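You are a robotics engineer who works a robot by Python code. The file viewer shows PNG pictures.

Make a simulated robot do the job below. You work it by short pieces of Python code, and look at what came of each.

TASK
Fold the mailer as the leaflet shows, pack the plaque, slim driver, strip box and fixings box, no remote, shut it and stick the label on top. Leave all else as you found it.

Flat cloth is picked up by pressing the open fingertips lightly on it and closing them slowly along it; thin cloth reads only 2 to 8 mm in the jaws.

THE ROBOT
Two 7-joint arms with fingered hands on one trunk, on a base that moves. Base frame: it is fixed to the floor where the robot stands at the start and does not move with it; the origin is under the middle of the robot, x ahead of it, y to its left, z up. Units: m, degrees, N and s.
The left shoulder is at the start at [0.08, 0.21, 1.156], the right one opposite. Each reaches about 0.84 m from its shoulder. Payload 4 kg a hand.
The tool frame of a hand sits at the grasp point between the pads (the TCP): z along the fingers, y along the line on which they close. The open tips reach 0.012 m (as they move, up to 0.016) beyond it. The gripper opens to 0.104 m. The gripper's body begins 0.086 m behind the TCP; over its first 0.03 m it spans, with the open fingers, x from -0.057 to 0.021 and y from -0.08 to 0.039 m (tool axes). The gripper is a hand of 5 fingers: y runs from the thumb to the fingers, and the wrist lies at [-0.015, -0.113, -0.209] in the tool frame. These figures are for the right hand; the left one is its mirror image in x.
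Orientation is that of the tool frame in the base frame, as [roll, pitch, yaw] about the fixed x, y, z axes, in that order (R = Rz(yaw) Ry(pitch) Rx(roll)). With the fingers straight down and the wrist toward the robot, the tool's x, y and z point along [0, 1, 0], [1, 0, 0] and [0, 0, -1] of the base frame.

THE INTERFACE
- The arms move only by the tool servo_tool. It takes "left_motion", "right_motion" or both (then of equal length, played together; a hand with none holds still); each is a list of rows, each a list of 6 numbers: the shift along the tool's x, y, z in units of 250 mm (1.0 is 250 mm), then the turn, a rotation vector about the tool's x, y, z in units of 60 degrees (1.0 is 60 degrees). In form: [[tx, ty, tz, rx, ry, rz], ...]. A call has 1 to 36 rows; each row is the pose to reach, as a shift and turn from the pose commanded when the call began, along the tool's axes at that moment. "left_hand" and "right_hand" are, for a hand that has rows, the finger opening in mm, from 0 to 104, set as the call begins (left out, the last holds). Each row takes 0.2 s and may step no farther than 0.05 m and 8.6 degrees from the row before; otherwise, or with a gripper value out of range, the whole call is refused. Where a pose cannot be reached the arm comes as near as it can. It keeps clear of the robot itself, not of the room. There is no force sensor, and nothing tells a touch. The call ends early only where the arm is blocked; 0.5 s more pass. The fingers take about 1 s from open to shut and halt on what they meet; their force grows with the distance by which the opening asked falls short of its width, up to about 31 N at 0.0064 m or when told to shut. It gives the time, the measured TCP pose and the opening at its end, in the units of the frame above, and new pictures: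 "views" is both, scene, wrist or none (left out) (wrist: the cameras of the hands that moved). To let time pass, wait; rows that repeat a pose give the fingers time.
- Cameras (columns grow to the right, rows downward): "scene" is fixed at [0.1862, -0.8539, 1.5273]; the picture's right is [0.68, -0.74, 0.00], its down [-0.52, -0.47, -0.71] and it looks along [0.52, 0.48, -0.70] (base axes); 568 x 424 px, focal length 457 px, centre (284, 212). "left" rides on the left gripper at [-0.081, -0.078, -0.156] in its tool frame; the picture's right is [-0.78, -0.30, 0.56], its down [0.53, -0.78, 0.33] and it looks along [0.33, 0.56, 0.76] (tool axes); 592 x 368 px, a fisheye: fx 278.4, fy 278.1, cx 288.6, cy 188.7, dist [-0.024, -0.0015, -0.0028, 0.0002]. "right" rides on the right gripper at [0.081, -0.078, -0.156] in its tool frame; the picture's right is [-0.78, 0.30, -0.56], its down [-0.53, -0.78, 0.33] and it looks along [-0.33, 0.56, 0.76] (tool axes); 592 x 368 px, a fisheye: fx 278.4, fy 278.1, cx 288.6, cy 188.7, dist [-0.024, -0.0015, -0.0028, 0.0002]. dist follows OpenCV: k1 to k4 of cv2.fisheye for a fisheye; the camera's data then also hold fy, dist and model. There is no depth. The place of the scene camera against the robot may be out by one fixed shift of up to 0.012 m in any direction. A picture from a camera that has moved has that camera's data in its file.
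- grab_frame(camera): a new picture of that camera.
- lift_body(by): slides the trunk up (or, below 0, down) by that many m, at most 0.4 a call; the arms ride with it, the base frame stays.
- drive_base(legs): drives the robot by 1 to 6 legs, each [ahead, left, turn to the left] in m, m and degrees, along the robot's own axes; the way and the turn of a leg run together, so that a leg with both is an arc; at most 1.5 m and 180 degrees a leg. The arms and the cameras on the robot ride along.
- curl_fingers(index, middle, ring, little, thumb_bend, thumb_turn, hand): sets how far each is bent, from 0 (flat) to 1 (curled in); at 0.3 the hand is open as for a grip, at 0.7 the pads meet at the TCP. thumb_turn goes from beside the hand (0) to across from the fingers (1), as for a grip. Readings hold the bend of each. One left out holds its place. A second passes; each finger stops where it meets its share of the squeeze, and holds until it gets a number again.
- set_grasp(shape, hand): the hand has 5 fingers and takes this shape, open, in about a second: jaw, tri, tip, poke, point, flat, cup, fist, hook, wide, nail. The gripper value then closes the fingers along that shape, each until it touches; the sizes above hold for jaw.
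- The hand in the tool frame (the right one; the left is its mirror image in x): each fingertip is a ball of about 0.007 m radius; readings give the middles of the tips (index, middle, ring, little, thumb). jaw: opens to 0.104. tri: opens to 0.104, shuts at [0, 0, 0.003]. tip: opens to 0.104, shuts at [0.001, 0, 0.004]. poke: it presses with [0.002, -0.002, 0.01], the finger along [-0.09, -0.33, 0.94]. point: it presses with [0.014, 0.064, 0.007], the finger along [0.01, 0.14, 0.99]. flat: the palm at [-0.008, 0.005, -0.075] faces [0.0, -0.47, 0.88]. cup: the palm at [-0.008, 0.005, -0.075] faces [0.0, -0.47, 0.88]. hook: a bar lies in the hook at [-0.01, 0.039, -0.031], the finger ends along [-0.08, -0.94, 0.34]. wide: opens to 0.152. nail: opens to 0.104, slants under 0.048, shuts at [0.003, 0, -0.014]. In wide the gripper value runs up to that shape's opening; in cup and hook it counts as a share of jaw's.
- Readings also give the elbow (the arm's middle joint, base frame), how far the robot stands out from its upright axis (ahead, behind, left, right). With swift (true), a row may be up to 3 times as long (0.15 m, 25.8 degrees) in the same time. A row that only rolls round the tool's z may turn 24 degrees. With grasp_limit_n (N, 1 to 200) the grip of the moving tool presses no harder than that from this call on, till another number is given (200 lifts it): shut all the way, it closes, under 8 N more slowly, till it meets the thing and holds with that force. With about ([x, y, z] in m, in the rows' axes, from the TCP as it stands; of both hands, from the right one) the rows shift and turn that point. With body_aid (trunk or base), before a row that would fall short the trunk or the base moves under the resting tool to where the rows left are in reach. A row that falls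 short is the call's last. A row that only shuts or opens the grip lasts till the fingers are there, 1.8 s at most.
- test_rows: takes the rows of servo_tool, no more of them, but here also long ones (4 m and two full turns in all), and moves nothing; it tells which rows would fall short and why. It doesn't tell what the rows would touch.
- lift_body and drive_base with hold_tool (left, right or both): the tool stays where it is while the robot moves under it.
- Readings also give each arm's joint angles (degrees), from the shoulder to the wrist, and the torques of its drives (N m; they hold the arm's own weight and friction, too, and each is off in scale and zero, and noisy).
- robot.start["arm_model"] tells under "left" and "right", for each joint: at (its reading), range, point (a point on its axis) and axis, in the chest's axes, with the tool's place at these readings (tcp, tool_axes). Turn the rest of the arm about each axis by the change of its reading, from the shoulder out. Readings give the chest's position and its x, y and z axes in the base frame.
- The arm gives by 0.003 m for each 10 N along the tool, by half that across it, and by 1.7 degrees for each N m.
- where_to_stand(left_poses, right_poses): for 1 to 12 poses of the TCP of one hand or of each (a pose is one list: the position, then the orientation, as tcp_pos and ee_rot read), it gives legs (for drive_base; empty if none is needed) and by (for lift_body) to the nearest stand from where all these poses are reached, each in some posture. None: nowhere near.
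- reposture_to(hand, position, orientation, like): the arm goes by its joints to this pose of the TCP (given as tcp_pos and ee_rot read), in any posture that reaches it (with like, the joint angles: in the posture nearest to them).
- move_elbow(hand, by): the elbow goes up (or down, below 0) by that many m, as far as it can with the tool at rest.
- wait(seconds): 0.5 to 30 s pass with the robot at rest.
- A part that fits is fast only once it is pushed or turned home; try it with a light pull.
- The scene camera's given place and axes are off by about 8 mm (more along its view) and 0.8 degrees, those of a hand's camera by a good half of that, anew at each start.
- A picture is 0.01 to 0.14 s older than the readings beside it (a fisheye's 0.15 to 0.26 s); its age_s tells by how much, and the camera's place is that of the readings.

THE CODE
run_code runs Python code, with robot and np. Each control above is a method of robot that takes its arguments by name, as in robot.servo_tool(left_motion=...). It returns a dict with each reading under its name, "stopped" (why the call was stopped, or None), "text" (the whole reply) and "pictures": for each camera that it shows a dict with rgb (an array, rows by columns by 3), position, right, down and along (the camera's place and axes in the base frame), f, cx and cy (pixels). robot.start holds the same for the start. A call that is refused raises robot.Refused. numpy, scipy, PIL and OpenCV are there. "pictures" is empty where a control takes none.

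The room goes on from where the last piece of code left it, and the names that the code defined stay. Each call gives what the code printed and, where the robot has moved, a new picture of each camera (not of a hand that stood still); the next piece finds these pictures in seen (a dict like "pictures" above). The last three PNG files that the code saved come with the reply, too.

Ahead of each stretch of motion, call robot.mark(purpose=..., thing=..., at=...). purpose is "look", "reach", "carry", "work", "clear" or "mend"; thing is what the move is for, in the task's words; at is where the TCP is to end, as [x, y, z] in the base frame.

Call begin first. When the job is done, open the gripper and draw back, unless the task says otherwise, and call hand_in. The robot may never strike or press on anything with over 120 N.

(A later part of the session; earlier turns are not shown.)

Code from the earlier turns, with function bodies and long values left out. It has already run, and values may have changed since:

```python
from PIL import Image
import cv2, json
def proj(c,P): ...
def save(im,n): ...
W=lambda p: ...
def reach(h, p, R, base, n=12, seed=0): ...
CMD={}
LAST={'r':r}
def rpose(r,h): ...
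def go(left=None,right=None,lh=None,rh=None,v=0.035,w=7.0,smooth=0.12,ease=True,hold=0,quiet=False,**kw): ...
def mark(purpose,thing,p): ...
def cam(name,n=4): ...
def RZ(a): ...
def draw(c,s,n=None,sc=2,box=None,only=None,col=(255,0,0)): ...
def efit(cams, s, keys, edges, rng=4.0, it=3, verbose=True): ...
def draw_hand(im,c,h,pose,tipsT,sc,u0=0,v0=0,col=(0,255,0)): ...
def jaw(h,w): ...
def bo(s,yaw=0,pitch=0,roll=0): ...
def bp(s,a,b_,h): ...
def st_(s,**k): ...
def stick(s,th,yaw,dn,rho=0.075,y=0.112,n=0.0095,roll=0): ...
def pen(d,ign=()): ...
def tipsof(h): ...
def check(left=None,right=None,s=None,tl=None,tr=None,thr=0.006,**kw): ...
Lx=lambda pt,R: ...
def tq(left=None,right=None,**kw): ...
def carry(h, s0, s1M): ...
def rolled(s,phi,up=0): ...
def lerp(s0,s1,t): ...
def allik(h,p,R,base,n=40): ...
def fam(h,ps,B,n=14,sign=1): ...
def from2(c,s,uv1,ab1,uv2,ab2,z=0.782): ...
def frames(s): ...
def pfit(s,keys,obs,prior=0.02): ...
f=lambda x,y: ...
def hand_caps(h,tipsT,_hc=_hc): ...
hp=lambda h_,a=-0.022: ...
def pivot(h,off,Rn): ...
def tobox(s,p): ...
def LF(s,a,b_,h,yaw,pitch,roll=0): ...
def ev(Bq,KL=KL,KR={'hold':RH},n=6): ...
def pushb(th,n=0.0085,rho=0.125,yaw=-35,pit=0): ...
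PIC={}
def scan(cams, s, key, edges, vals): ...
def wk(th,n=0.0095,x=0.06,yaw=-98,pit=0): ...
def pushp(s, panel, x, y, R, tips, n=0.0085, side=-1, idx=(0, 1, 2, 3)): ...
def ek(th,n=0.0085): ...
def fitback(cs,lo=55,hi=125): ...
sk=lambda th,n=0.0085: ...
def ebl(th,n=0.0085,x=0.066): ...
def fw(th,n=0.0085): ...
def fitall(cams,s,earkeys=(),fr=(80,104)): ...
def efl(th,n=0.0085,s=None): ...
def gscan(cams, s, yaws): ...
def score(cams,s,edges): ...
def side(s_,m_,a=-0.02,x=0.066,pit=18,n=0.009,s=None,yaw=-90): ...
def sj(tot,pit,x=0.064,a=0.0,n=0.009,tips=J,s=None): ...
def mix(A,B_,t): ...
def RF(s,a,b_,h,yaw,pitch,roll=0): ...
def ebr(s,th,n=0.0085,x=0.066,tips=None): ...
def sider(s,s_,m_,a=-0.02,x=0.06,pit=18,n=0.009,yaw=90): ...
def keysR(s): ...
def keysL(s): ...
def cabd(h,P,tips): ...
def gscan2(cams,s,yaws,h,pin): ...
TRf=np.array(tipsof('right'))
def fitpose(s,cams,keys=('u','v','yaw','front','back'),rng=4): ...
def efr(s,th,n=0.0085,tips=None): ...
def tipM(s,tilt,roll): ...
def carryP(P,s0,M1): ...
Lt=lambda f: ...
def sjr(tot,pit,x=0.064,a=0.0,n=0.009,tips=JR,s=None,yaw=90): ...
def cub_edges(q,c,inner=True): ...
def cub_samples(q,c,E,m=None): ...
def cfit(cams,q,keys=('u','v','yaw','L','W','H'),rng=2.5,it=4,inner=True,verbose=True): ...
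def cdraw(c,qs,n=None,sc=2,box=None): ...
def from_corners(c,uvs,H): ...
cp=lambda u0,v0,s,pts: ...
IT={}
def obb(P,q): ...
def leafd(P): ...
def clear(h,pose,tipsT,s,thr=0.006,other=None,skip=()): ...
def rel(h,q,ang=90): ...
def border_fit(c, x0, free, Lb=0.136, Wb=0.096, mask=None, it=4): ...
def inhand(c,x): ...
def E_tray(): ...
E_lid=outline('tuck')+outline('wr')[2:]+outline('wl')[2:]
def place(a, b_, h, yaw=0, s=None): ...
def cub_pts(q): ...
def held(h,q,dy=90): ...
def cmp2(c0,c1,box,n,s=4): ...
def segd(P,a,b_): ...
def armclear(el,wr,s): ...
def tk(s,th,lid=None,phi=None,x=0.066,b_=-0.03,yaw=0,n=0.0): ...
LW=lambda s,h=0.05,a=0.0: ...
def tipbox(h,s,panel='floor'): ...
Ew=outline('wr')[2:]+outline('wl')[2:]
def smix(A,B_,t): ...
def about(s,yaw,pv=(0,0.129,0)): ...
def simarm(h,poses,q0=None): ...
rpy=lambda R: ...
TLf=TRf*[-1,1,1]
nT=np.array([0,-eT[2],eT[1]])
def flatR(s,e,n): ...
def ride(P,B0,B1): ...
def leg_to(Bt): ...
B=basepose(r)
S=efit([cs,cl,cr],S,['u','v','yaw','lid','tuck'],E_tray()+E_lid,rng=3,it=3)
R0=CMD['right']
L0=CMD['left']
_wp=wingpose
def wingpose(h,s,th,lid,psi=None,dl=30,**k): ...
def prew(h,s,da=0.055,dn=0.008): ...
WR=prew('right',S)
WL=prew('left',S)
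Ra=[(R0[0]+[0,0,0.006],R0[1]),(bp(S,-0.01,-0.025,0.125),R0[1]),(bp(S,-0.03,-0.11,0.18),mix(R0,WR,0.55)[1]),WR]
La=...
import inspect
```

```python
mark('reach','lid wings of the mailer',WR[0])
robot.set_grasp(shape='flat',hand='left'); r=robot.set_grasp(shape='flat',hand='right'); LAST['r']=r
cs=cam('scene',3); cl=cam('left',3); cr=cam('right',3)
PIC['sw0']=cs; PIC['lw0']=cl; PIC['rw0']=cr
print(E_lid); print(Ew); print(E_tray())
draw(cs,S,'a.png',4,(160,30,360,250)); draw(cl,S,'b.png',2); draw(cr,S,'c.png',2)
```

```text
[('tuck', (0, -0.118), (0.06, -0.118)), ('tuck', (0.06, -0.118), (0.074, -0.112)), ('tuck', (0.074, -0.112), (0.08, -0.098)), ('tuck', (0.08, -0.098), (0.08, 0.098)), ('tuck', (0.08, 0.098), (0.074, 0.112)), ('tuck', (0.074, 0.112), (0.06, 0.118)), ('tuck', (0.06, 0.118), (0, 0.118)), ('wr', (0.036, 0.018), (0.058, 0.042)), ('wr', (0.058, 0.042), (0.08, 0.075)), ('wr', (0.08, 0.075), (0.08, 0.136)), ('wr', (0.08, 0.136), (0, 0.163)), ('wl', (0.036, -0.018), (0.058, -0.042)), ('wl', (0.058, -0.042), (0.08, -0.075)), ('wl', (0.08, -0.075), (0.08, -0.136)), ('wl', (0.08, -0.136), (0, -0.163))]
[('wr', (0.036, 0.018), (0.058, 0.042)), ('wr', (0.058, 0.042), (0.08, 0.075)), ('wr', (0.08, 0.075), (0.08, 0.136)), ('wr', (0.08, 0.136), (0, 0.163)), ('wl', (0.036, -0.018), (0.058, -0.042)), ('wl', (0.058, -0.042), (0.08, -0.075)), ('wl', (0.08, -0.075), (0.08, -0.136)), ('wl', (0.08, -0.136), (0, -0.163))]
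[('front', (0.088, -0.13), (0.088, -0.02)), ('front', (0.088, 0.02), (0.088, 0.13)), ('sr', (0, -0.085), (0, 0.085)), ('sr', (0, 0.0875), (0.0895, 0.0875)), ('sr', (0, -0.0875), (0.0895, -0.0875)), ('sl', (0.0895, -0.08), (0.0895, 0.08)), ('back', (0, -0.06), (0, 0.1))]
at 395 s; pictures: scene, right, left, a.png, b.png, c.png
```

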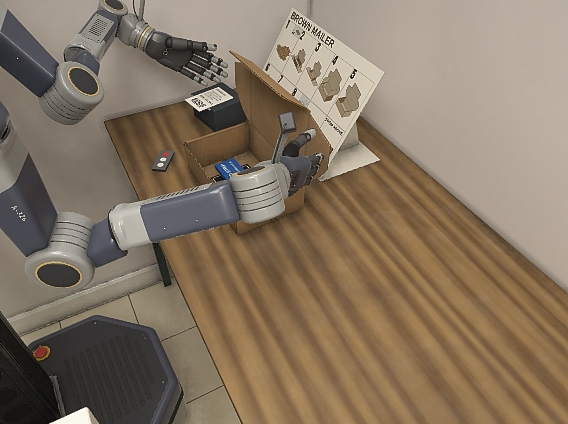

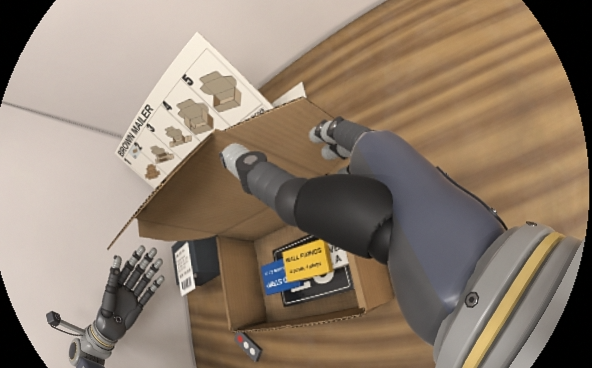

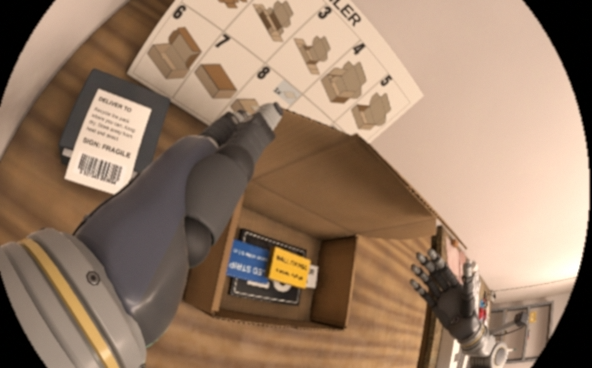

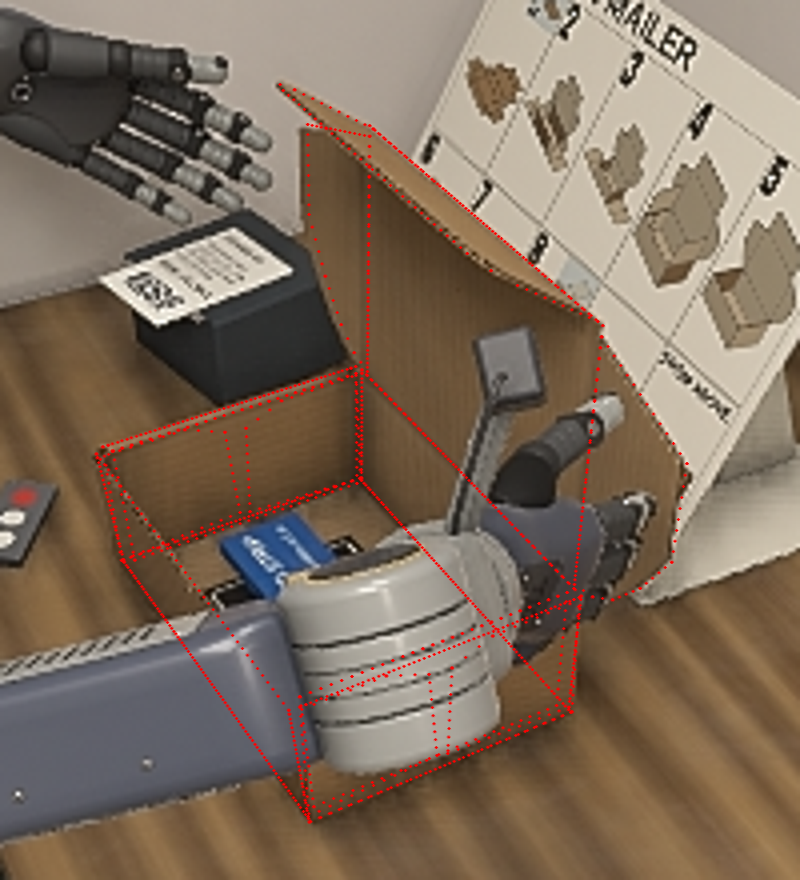

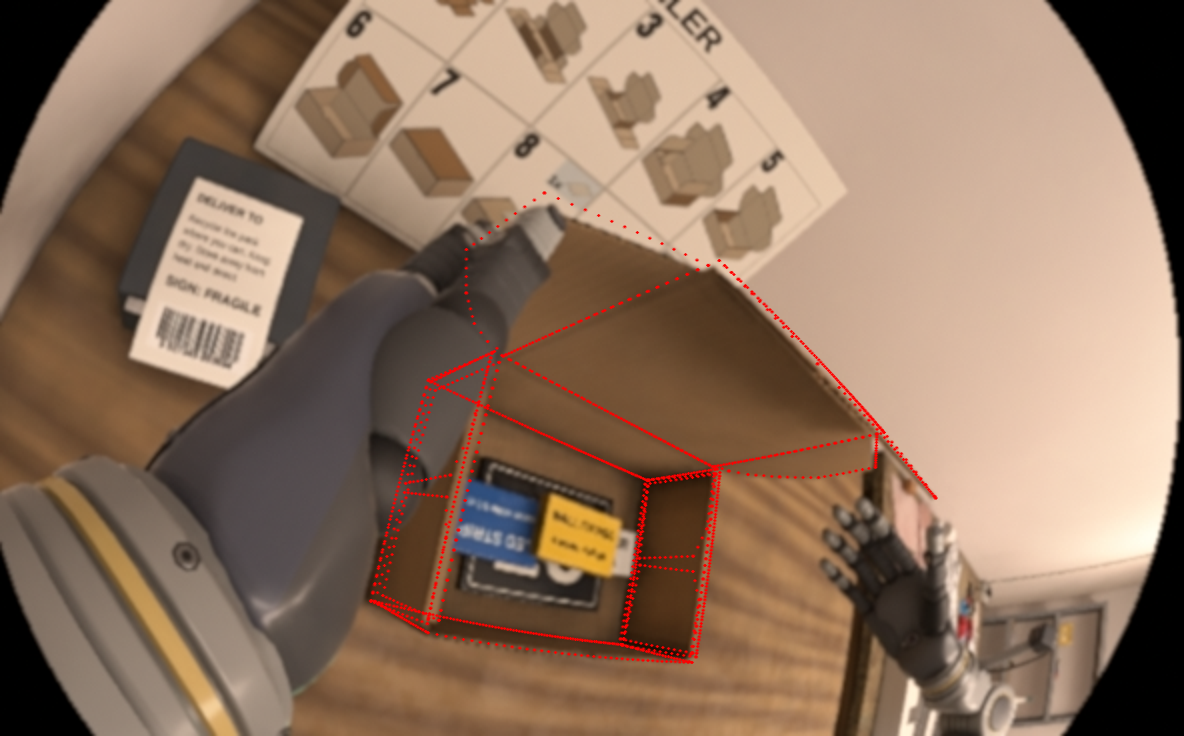

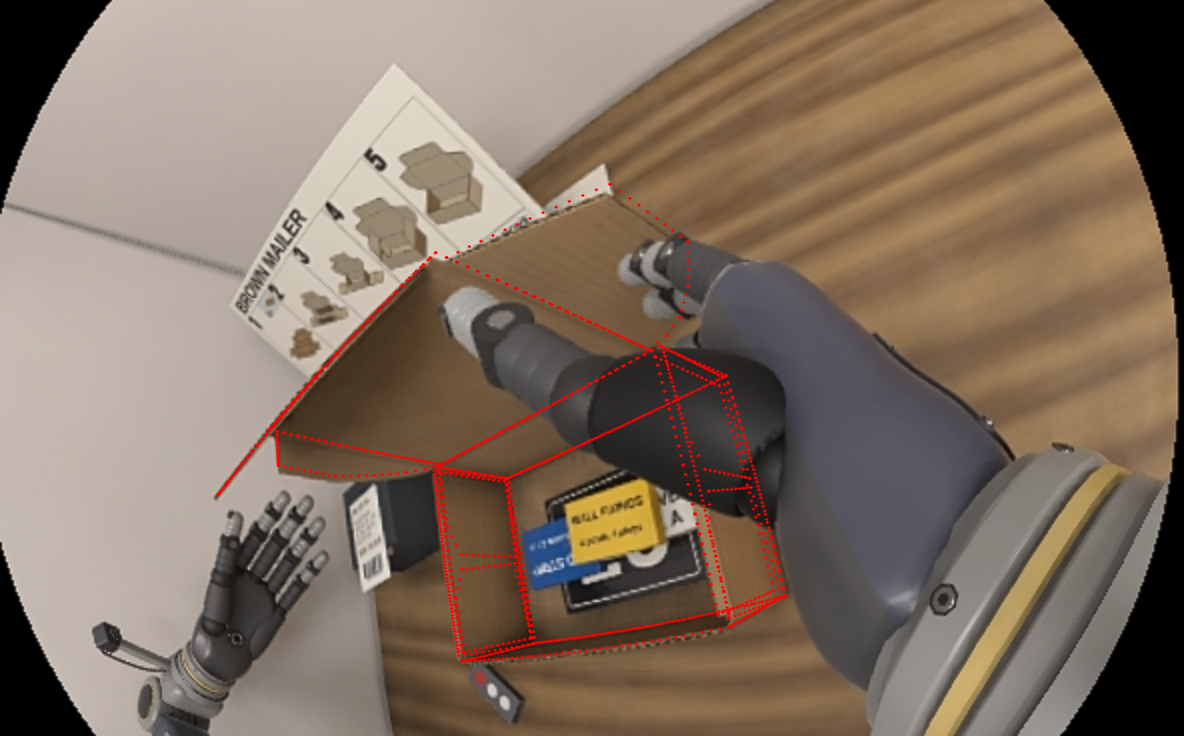

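```python
Ewl=[e for e in Ew if e[0]=='wl']; Ewr=[e for e in Ew if e[0]=='wr']
for c,n in ((cs,'scene'),(cl,'left'),(cr,'right')):
    print(n); 
    scan([c],S,'wl',Ewl,np.arange(-15,20,1.0)); scan([c],S,'wr',Ewr,np.arange(-15,20,1.0)); scan([c],S,'lid',E_lid,np.arange(-8,8,0.5))
S2=efit([cs,cl,cr],S,['u','v','yaw','lid','tuck','wl','wr'],E_lid+E_tray(),rng=5,it=4)
draw(cs,S2,'a.png',4,(160,30,360,250)); draw(cl,S2,'b.png',3,(170,70,490,350)); draw(cr,S2,'c.png',3,(90,70,410,350))
print(IT.keys())
```

```text
scene
wl [(7.0, 13.15), (6.0, 13.12), (5.0, 13.01), (4.0, 12.87)] median 6.18
wr [(-1.0, 14.39), (0.0, 14.33), (1.0, 13.97), (2.0, 13.84)] median 9.23
lid [(0.5, 12.78), (0.0, 12.61), (-1.0, 11.99), (-0.5, 11.83)] median 7.24
left
wl [(7.0, 8.38), (8.0, 8.25), (5.0, 8.18), (6.0, 8.17)] median 3.9
wr [(2.0, 10.63), (1.0, 10.52), (3.0, 10.23), (0.0, 9.7)] median 6.42
lid [(1.5, 10.38), (0.0, 10.33), (2.0, 10.13), (1.0, 9.89)] median 5.88
right
wl [(6.0, 14.72), (5.0, 14.64), (7.0, 14.51), (8.0, 14.26)] median 7.71
wr [(4.0, 8.72), (3.0, 8.29), (2.0, 7.74), (5.0, 7.61)] median 5.5
lid [(0.5, 10.69), (1.0, 10.16), (-0.5, 9.97), (-1.0, 9.76)] median 5.76
{'u': 0.7814, 'v': 0.0314, 'yaw': 3.5495, 'lid': 0.9786, 'tuck': 54.1895, 'wl': 2.164, 'wr': 2.2617} n 782 med 0.7
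dict_keys(['remote', 'disp', 'label'])
at 395 s; pictures: a.png, b.png, c.png
```

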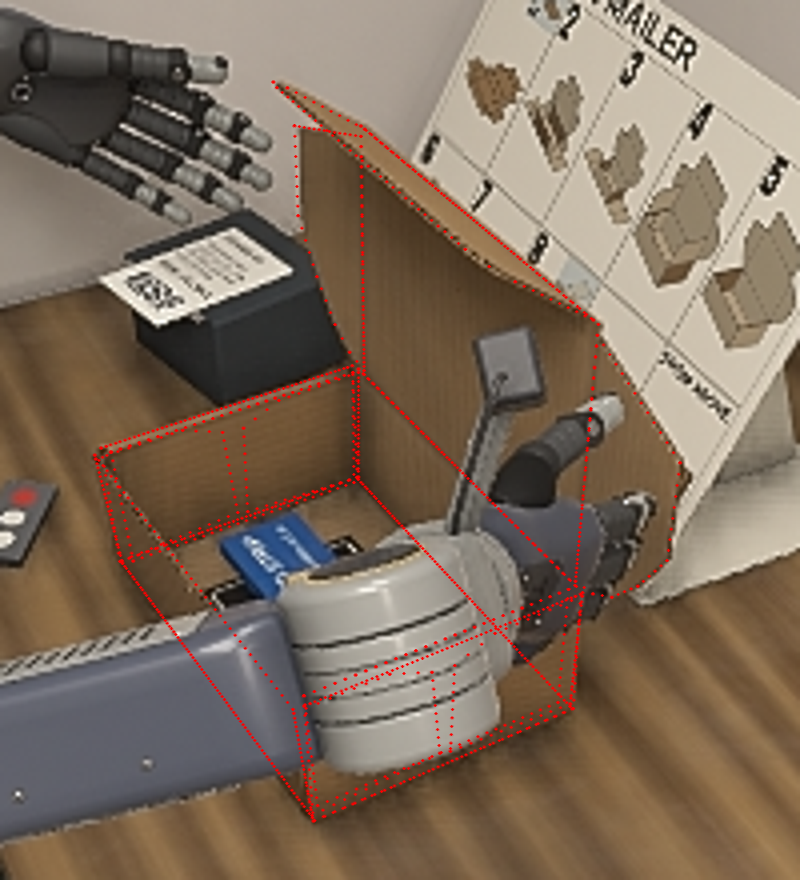

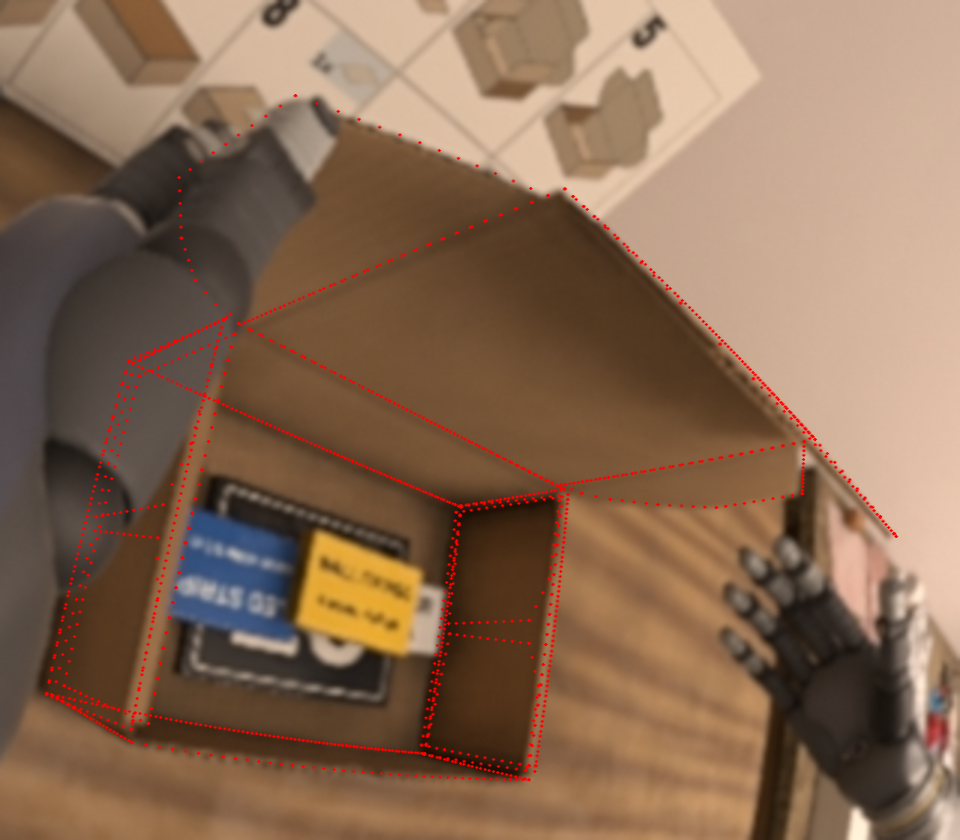

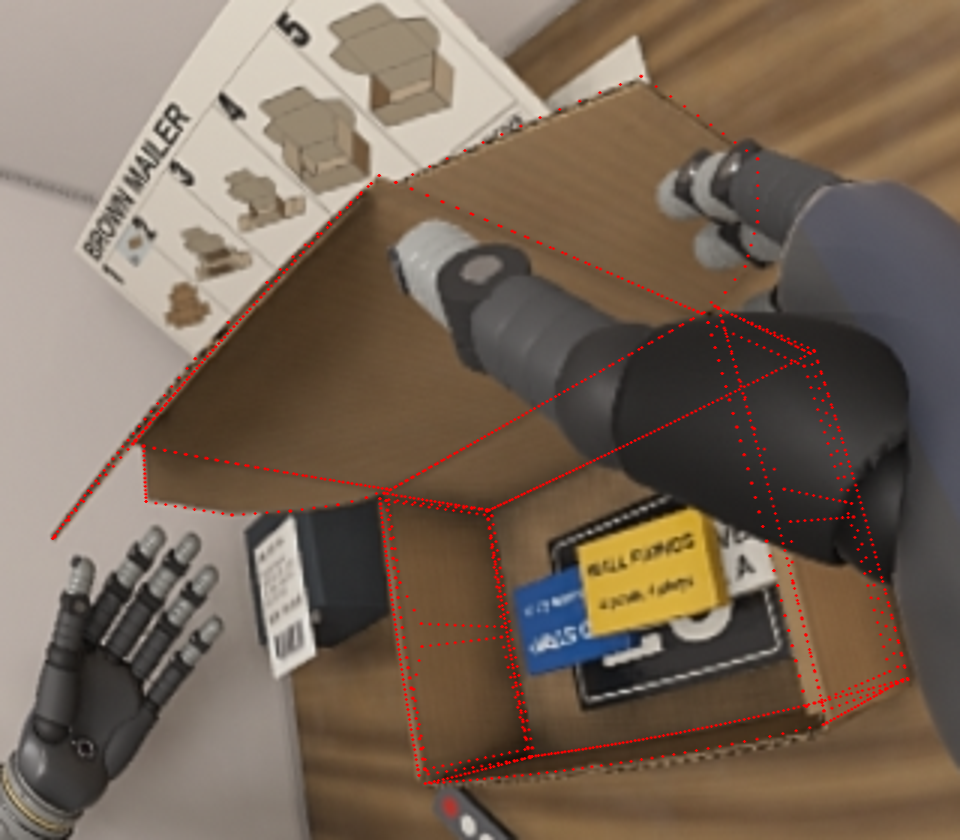

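```python
S=st_(S,u=0.7813,v=0.031,yaw=3.1,lid=0.7,tuck=55,wl=4,wr=2)
def wp(h,th,lid,**k): return wingpose(h,S,th,lid,**k)[0]
for h,th0 in (('left',4),('right',2)):
    print(h,'now',np.round(tobox(S,CMD[h][0]),4)); print(tipbox(h,S,'wl' if h=='left' else 'wr'))
    for th,lid in ((th0,0.7),(15,3),(30,5),(60,3),(80,2),(98,2),(98,25),(98,45)):
        P,s2=wingpose(h,S,th,lid); T=TRf if h=='right' else TLf
        print(th,lid,np.round(tobox(S,P[0]),4),np.round(tobox(S,P[0]+P[1]@T[1]),4),clear(h,P,T,frames(s2),0.008))
```

```text
left now [-0.0179  0.1692  0.2396]
[[ 0.0898 -0.125   0.0182]
 [ 0.0899 -0.0991  0.0191]
 [ 0.0977 -0.0853  0.037 ]
 [ 0.1093 -0.0774  0.0658]
 [ 0.1    -0.1715  0.0418]]
Traceback (most recent call last):
  File "code241", line 7, in <module>
    print(th,lid,np.round(tobox(S,P[0]),4),np.round(tobox(S,P[0]+P[1]@T[1]),4),clear(h,P,T,frames(s2),0.008))
                          ~~~~~^^^^^^^^
  File "code80", line 3, in tobox
    def tobox(s,p): return (np.linalg.inv(frames(s)['floor'])@np.r_[p,1])[:3]
                                          ~~~~~~^^^
  File "code63", line 13, in frames
    F={}; F['floor']=T(RZ(s['yaw'])@RY(-s['tilt']),(s['u'],s['v'],s['z']))@T(np.eye(3),(0,-HB,0))@T(RX(s.get('roll',0)))@T(np.eye(3),(0,HB,0))
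                     ~^^^^^^^^^^^^^^^^^^^^^^^^^^^^^^^^^^^^^^^^^^^^^^^^^^^^
TypeError: 'numpy.ndarray' object is not callable
at 395 s; pictures: none, as the robot has not moved
```

```python
def T(R,p):
    M=np.eye(4); M[:3,:3]=R; M[:3,3]=p; return M
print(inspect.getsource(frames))
TIP={'left':TLf,'right':TRf}
for h,th0 in (('left',4),('right',2)):
    print(h,'now',np.round(tobox(S,CMD[h][0]),4)); print(tipbox(h,S,'wl' if h=='left' else 'wr'))
    for th,lid in ((th0,0.7),(15,3),(30,5),(60,3),(80,2),(98,2),(98,25),(98,45)):
        P_,s2=wingpose(h,S,th,lid)
        print(th,lid,np.round(tobox(S,P_[0]),4),np.round(tobox(S,P_[0]+P_[1]@TIP[h][1]),4),clear(h,P_,TIP[h],frames(s2),0.008))
```

```text
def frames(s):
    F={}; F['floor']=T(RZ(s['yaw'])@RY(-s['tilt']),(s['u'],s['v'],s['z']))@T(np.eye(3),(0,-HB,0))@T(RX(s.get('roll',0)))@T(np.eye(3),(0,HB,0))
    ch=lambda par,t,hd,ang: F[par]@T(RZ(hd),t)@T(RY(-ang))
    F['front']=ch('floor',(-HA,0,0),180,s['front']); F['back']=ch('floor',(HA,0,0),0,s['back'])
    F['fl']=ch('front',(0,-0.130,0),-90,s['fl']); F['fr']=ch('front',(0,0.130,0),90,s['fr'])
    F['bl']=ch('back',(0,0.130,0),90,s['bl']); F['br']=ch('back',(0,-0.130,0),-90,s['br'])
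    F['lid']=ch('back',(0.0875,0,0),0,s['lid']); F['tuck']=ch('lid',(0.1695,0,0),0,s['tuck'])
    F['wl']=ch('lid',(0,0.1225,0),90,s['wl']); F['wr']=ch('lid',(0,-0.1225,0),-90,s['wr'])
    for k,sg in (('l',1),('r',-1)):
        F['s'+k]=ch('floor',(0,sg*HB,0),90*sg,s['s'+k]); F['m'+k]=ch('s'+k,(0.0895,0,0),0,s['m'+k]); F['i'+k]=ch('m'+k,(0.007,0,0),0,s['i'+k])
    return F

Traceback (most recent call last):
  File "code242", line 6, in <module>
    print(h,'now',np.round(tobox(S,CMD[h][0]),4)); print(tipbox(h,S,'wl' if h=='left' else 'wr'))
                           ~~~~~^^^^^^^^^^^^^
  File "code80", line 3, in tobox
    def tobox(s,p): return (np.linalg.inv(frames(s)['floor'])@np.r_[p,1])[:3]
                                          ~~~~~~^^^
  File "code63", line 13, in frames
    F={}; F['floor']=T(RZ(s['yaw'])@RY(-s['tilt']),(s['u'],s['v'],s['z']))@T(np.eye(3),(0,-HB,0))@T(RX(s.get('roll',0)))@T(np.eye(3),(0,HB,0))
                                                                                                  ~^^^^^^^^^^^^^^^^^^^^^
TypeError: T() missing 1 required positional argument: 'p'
at 395 s; pictures: none, as the robot has not moved
```

```python
def T(R,p=(0,0,0)):
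    M=np.eye(4); M[:3,:3]=R; M[:3,3]=p; return M
for h,th0 in (('left',4),('right',2)):
    print(h,'now',np.round(tobox(S,CMD[h][0]),4)); print(tipbox(h,S,'wl' if h=='left' else 'wr'))
    for th,lid in ((th0,0.7),(15,3),(30,5),(60,3),(80,2),(98,2),(98,25),(98,45)):
        P_,s2=wingpose(h,S,th,lid)
        print(th,lid,np.round(tobox(S,P_[0]),4),np.round(tobox(S,P_[0]+P_[1]@TIP[h][1]),4),clear(h,P_,TIP[h],frames(s2),0.008))
```

```text
left now [-0.0179  0.1692  0.2396]
[[ 0.0898 -0.125   0.0182]
 [ 0.0899 -0.0991  0.0191]
 [ 0.0977 -0.0853  0.037 ]
 [ 0.1093 -0.0774  0.0658]
 [ 0.1    -0.1715  0.0418]]
4 0.7 [0.0264 0.162  0.2398] [0.1111 0.2043 0.1875] {'f0-wl': 7, 't0-wl': 2, 'f1-wl': 7, 't1-wl': 2, 't2-wl': 2}
15 3 [0.0062 0.1605 0.2395] [0.0915 0.2014 0.1872] {'f0-wl': 6, 't0-wl': 2, 'f1-wl': 7, 't1-wl': 2, 't2-wl': 1}
30 5 [-0.0178  0.1538  0.2378] [0.0684 0.193  0.1856] {'f0-wl': 6, 't0-wl': 3, 'f1-wl': 6, 't1-wl': 2, 't2-wl': 0}
60 3 [-0.0446  0.1265  0.244 ] [0.0436 0.1608 0.1917] {'f0-wl': 7, 't0-wl': 1, 'f1-wl': 4, 't1-wl': 0, 't2-wl': -1}
80 2 [-0.0531  0.1114  0.2522] [0.0369 0.1408 0.1999] {'t0-wl': -1, 't1-wl': -1, 't2-wl': 5}
98 2 [-0.0574  0.0982  0.2522] [0.034  0.123  0.1999] {'t0-wl': -2, 't1-wl': -1}
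98 25 [-0.0969  0.0982  0.2211] [-0.0055  0.123   0.1688] {'t0-wl': -3, 't1-wl': -1}
98 45 [-0.1189  0.0982  0.1833] [-0.0275  0.123   0.1311] {'tt-tuck': 8, 't0-wl': -4, 't1-wl': -1}
right now [-0.02   -0.1697  0.2396]
[[0.0905 0.1253 0.0259]
 [0.0868 0.1005 0.0305]
 [0.0962 0.0848 0.0453]
 [0.1057 0.0786 0.0762]
 [0.0988 0.1773 0.0503]]
2 0.7 [ 0.0293 -0.162   0.2397] [ 0.1139 -0.2045  0.1874] {'f0-wr': 7, 't0-wr': 2, 'f1-wr': 7, 't1-wr': 2, 't2-wr': 2}
15 3 [ 0.0062 -0.1605  0.2395] [ 0.0915 -0.2014  0.1872] {'f0-wr': 6, 't0-wr': 2, 'f1-wr': 7, 't1-wr': 2, 't2-wr': 1}
30 5 [-0.0178 -0.1538  0.2378] [ 0.0684 -0.193   0.1856] {'f0-wr': 6, 't0-wr': 3, 'f1-wr': 6, 't1-wr': 2, 't2-wr': 0}
60 3 [-0.0446 -0.1265  0.244 ] [ 0.0436 -0.1608  0.1917] {'f0-wr': 7, 't0-wr': 1, 'f1-wr': 4, 't1-wr': 0, 't2-wr': -1}
80 2 [-0.0531 -0.1114  0.2522] [ 0.0369 -0.1408  0.1999] {'t0-wr': -1, 't1-wr': -1, 't2-wr': 5}
98 2 [-0.0574 -0.0982  0.2522] [ 0.034  -0.123   0.1999] {'t0-wr': -2, 't1-wr': -1}
98 25 [-0.0969 -0.0982  0.2211] [-0.0055 -0.123   0.1688] {'t0-wr': -3, 't1-wr': -1}
98 45 [-0.1189 -0.0982  0.1833] [-0.0275 -0.123   0.1311] {'tt-tuck': 8, 't0-wr': -4, 't1-wr': -1}
at 395 s; pictures: none, as the robot has not moved
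```

```python
ea=frames(S)['floor'][:3,0]
def off(P_,da=0,dn=0): return (P_[0]-ea*da-P_[1]@(dn*nT),P_[1])
pth={}
for h,th0 in (('left',4),('right',2)):
    P0=wp(h,th0,0.7); pth[h]=[off(P0,0.03,0.012),off(P0,0.004,0.007),wp(h,th0,0.7,sq=0.003),wp(h,10,2,sq=0.004),wp(h,20,3,sq=0.003)]
check(pth['left'],pth['right'],None,v=[0.02,0.015,0.005,0.008,0.008],w=5)
mark('work','lid wings of the mailer',pth['right'][-1][0])
r=go(left=pth['left'],right=pth['right'],v=[0.02,0.015,0.005,0.008,0.008],w=5,views='both')
```

```text
left 10 {}
right 10 {}
10 rows: every row is in reach
left fingertips at the last pose, as now bent (base frame): [[0.885, -0.062, 0.996], [0.884, -0.062, 0.971], [0.868, -0.051, 0.958], [0.843, -0.031, 0.951], [0.866, -0.047, 1.044]]
right fingertips at the last pose, as now bent (base frame): [[0.776, -0.437, 0.995], [0.773, -0.432, 0.971], [0.755, -0.437, 0.956], [0.722, -0.438, 0.95], [0.752, -0.439, 1.049]]
t 397.2 stopped: None
  left tcp [0.7722 0.1864 1.0226] err mm [ 1.1 -0.2  1.2] rot [0.1 0.1 0.4] w 0.0959 elb [0.47 0.11 1.09] q [-29.8, 41.9, 83.2, 86.1, 21.5, -98.9, 10.7] tq [-0.5, 7.97, -3.32, 2.15, 1.45, -0.34, -0.19]
  right tcp [ 0.7882 -0.1262  1.0202] err mm [ 0.2 -1.4 -1.2] rot [-0.1 -0.  -0.3] w 0.096 elb [ 0.39 -0.22  1.02] q [20.3, 18.5, 0.5, 84.5, 58.1, -77.9, 35.1] tq [-0.06, 7.97, -0.38, 6.17, 1.27, -0.01, -0.11]
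at 397 s; pictures: scene, right, left
```

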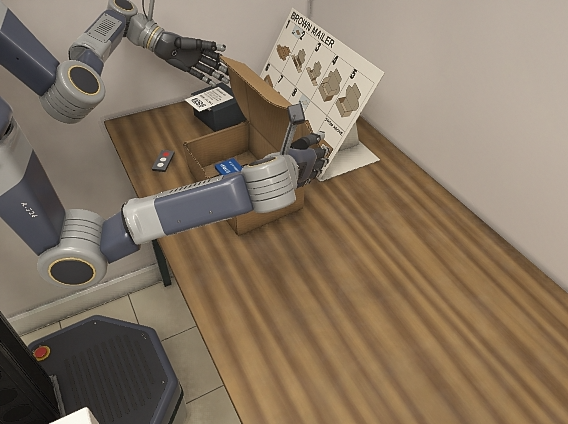

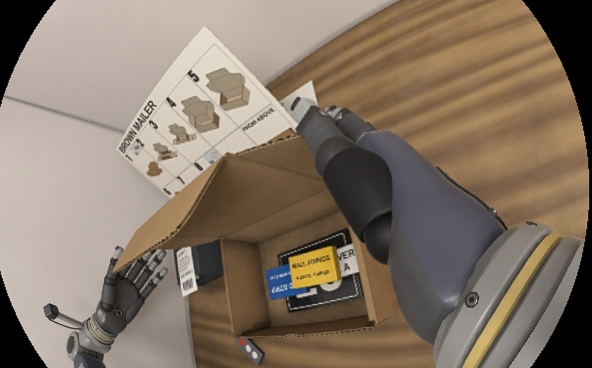

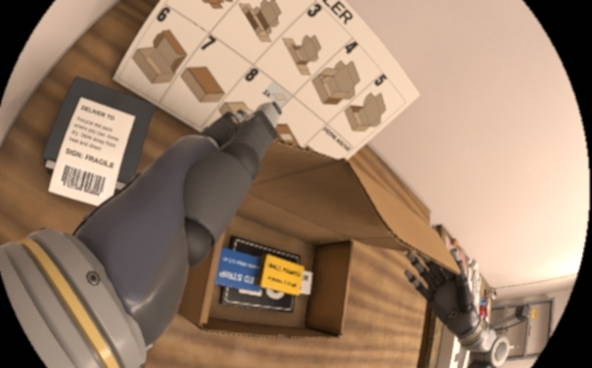

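```python
def look3(n=2):
    global cs,cl,cr
    cs=cam('scene',n); cl=cam('left',n); cr=cam('right',n); return [cs,cl,cr]
Et=[e for e in E_lid if e[0]=='tuck']
def lidfit(s,C,lids=np.arange(-5,50,1.0),ws=np.arange(-15,105,1.0)):
    s=dict(s)
    s['lid']=scan(C,s,'lid',Et,lids); s['wl']=scan(C,s,'wl',Ewl,ws); s['wr']=scan(C,s,'wr',Ewr,ws)
    return efit(C,s,['u','v','yaw','lid','tuck','wl','wr'],E_lid+E_tray(),rng=4,it=3)
def show3(s,bl=(150,60,500,360),br=(70,60,420,360)):
    draw(cs,s,'a.png',4,(160,30,360,250)); draw(cl,s,'b.png',3,bl); draw(cr,s,'c.png',3,br)
C=look3(); S2=lidfit(S,C); show3(S2)
print(tipbox('left',S2,'wl')); print(tipbox('right',S2,'wr'))
```

```text
lid [(7.0, 42.69), (8.0, 36.4), (6.0, 24.8), (0.0, 21.24)] median 14.89
wl [(7.0, 23.56), (8.0, 23.24), (9.0, 22.65), (6.0, 22.07)] median 14.85
wr [(5.0, 22.26), (6.0, 21.77), (1.0, 21.03), (4.0, 20.81)] median 14.73
{'u': 0.7814, 'v': 0.0328, 'yaw': 3.1962, 'lid': 7.2625, 'tuck': 54.5031, 'wl': 7.9819, 'wr': 4.312} n 747 med 0.52
[[ 0.0703 -0.127  -0.0167]
 [ 0.073  -0.1007 -0.0136]
 [ 0.0806 -0.0898  0.0057]
 [ 0.0948 -0.0853  0.034 ]
 [ 0.0821 -0.1757  0.0008]]
[[ 0.0767  0.1247 -0.0113]
 [ 0.0783  0.0995 -0.0074]
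 [ 0.0853  0.0863  0.0113]
 [ 0.0965  0.0831  0.0435]
 [ 0.0874  0.1746  0.0079]]
at 397 s; pictures: a.png, b.png, c.png
```

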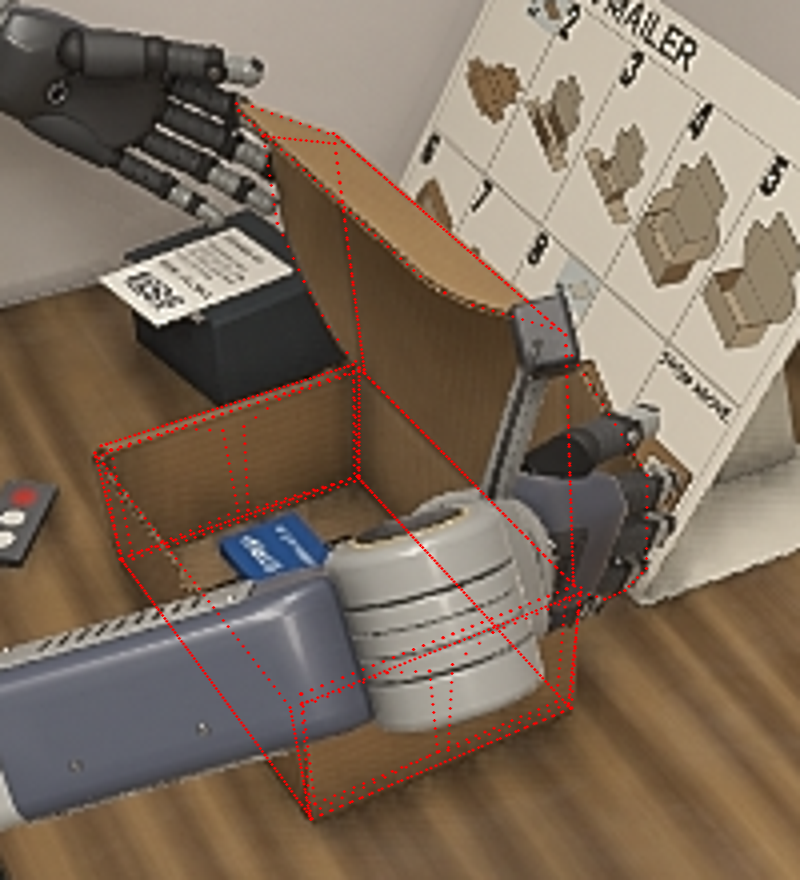

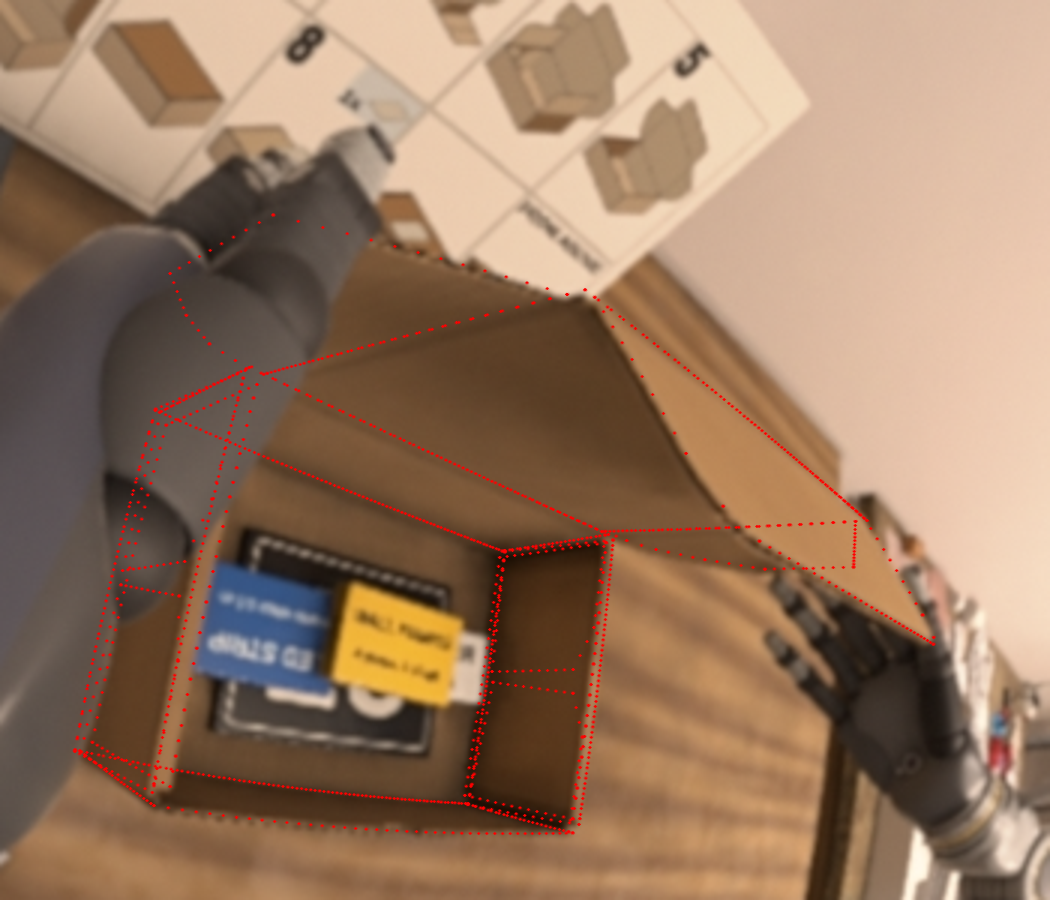

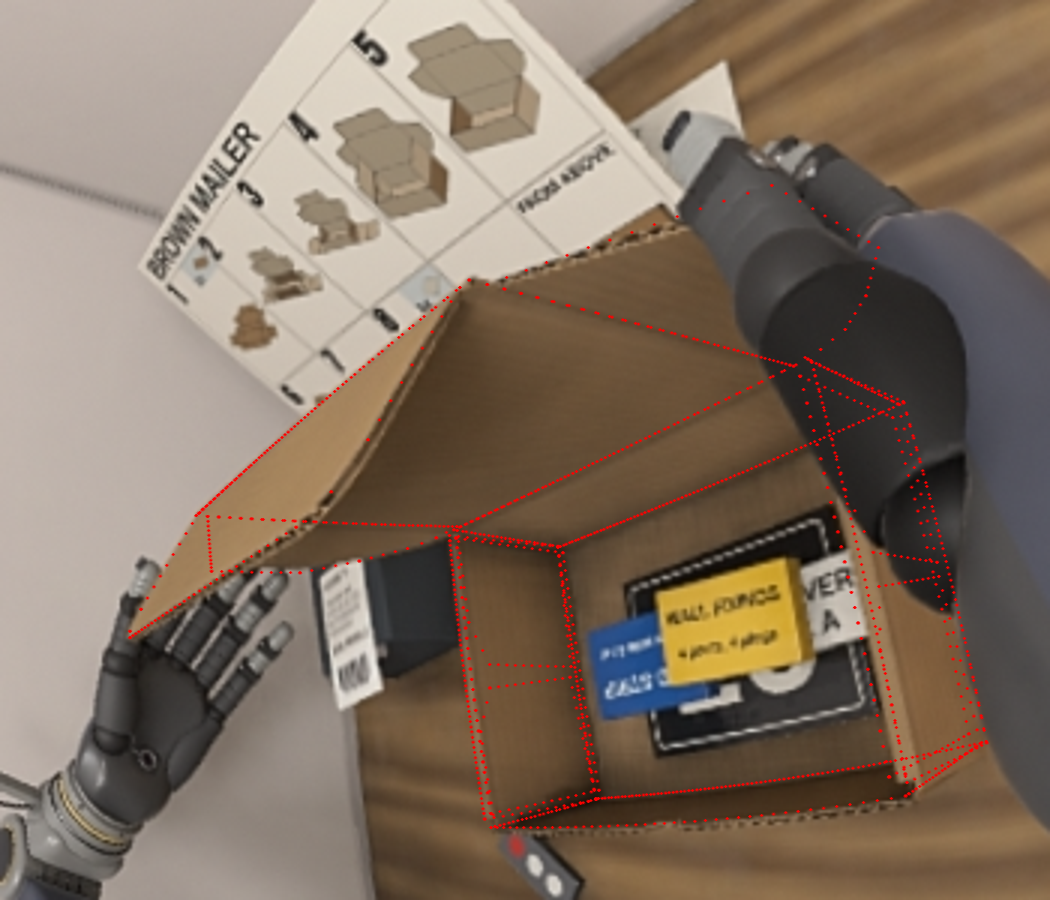

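```python
for h in ('left','right'):
    print(h,np.round((np.array(tipsof(h))-TIP[h])*1000,1))
print(r['text'][:3000])
def dots(c,P_,box,sc,fn):
    u0,v0,u1,v1=box
    im=np.array(Image.fromarray(c['rgb'][v0:v1,u0:u1]).resize(((u1-u0)*sc,(v1-v0)*sc),Image.BICUBIC))
    for uv in (proj(c,W(np.array(P_)))-[u0,v0]+.5)*sc: cv2.circle(im,(int(uv[0]),int(uv[1])),4,(0,255,0),-1)
    save(im,fn)
def tipsW(h): p,R=rpose(LAST['r'],h) if 'r' in inspect.signature(rpose).parameters else rpose(h); return p+np.array(tipsof(h))@R.T
```

```text
left [[ 0.  -0.3  0.3]
 [ 0.1  1.2 -1.7]
 [-0.1 -1.8 -0.3]
 [-1.2  1.   0.1]
 [ 1.1  0.8 -0.6]]
right [[ 0.   0.1  0.4]
 [ 0.7  0.4 -1. ]
 [-0.6 -0.6  0.3]
 [ 0.3 -1.1  1.5]
 [-0.5 -0.1 -0.9]]
time: 397.2
left_tcp_pos: [0.7907, -0.0765, 1.0226]
left_ee_rot: [-118.2, 59.9, 144.7]
left_grip_width: 0.0959
left_shape: flat
left_bend: [0.0, 0.0, 0.0, 0.0, 0.7, 0.0]
left_fingertips: [[-0.0121, 0.096, -0.0249], [0.0118, 0.107, -0.0209], [0.0325, 0.0967, -0.0244], [0.0542, 0.0758, -0.0353], [-0.0403, 0.0569, -0.0471]]
left_joint angles: [-29.8, 41.9, 83.2, 86.1, 21.5, -98.9, 10.7]
left_joint torques: [-0.5, 7.97, -3.32, 2.15, 1.45, -0.34, -0.19]
left_elbow: [0.4816, -0.0523, 1.0872]
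right_tcp_pos: [0.7035, -0.3772, 1.0202]
right_ee_rot: [-118.3, -60.0, 3.5]
right_grip_width: 0.096
right_shape: flat
right_bend: [0.0, 0.0, 0.0, 0.02, 0.7, 0.0]
right_fingertips: [[0.0121, 0.0964, -0.0248], [-0.011, 0.1062, -0.0202], [-0.0332, 0.0979, -0.0238], [-0.0551, 0.0737, -0.0339], [0.0409, 0.056, -0.0474]]
right_joint angles: [20.3, 18.5, 0.5, 84.5, 58.1, -77.9, 35.1]
right_joint torques: [-0.06, 7.97, -0.38, 6.17, 1.27, -0.01, -0.11]
right_elbow: [0.3, -0.3403, 1.022]
left joints allow a turn about the tool's z of: [110.0, -120.0]
right joints allow a turn about the tool's z of: [120.0, -110.0]
trunk travel left (down, up): [-0.687, 0.153]
robot x, y, heading: [0.2204, -0.0716, -16.6]
stands out: [0.648, 0.27, 0.397, 0.4]
chest position: [0.2253, -0.0746, 1.3117]
chest axes: [[0.9584, -0.2855, -0.0027], [0.2855, 0.9584, 0.0003], [0.0025, -0.0011, 1.0]]
(r, h)
at 397 s; pictures: none, as the robot has not moved
```

```python
def tipsW(h): p,R=rpose(LAST['r'],h); return p+np.array(tipsof(h))@R.T
TW=np.vstack([tipsW('left'),tipsW('right')])
dots(cs,TW,(180,30,350,200),6,'a.png'); dots(cl,TW,(380,220,480,320),9,'b.png'); dots(cr,TW,(90,220,190,320),9,'c.png')
```

```text
at 397 s; pictures: a.png, b.png, c.png
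```

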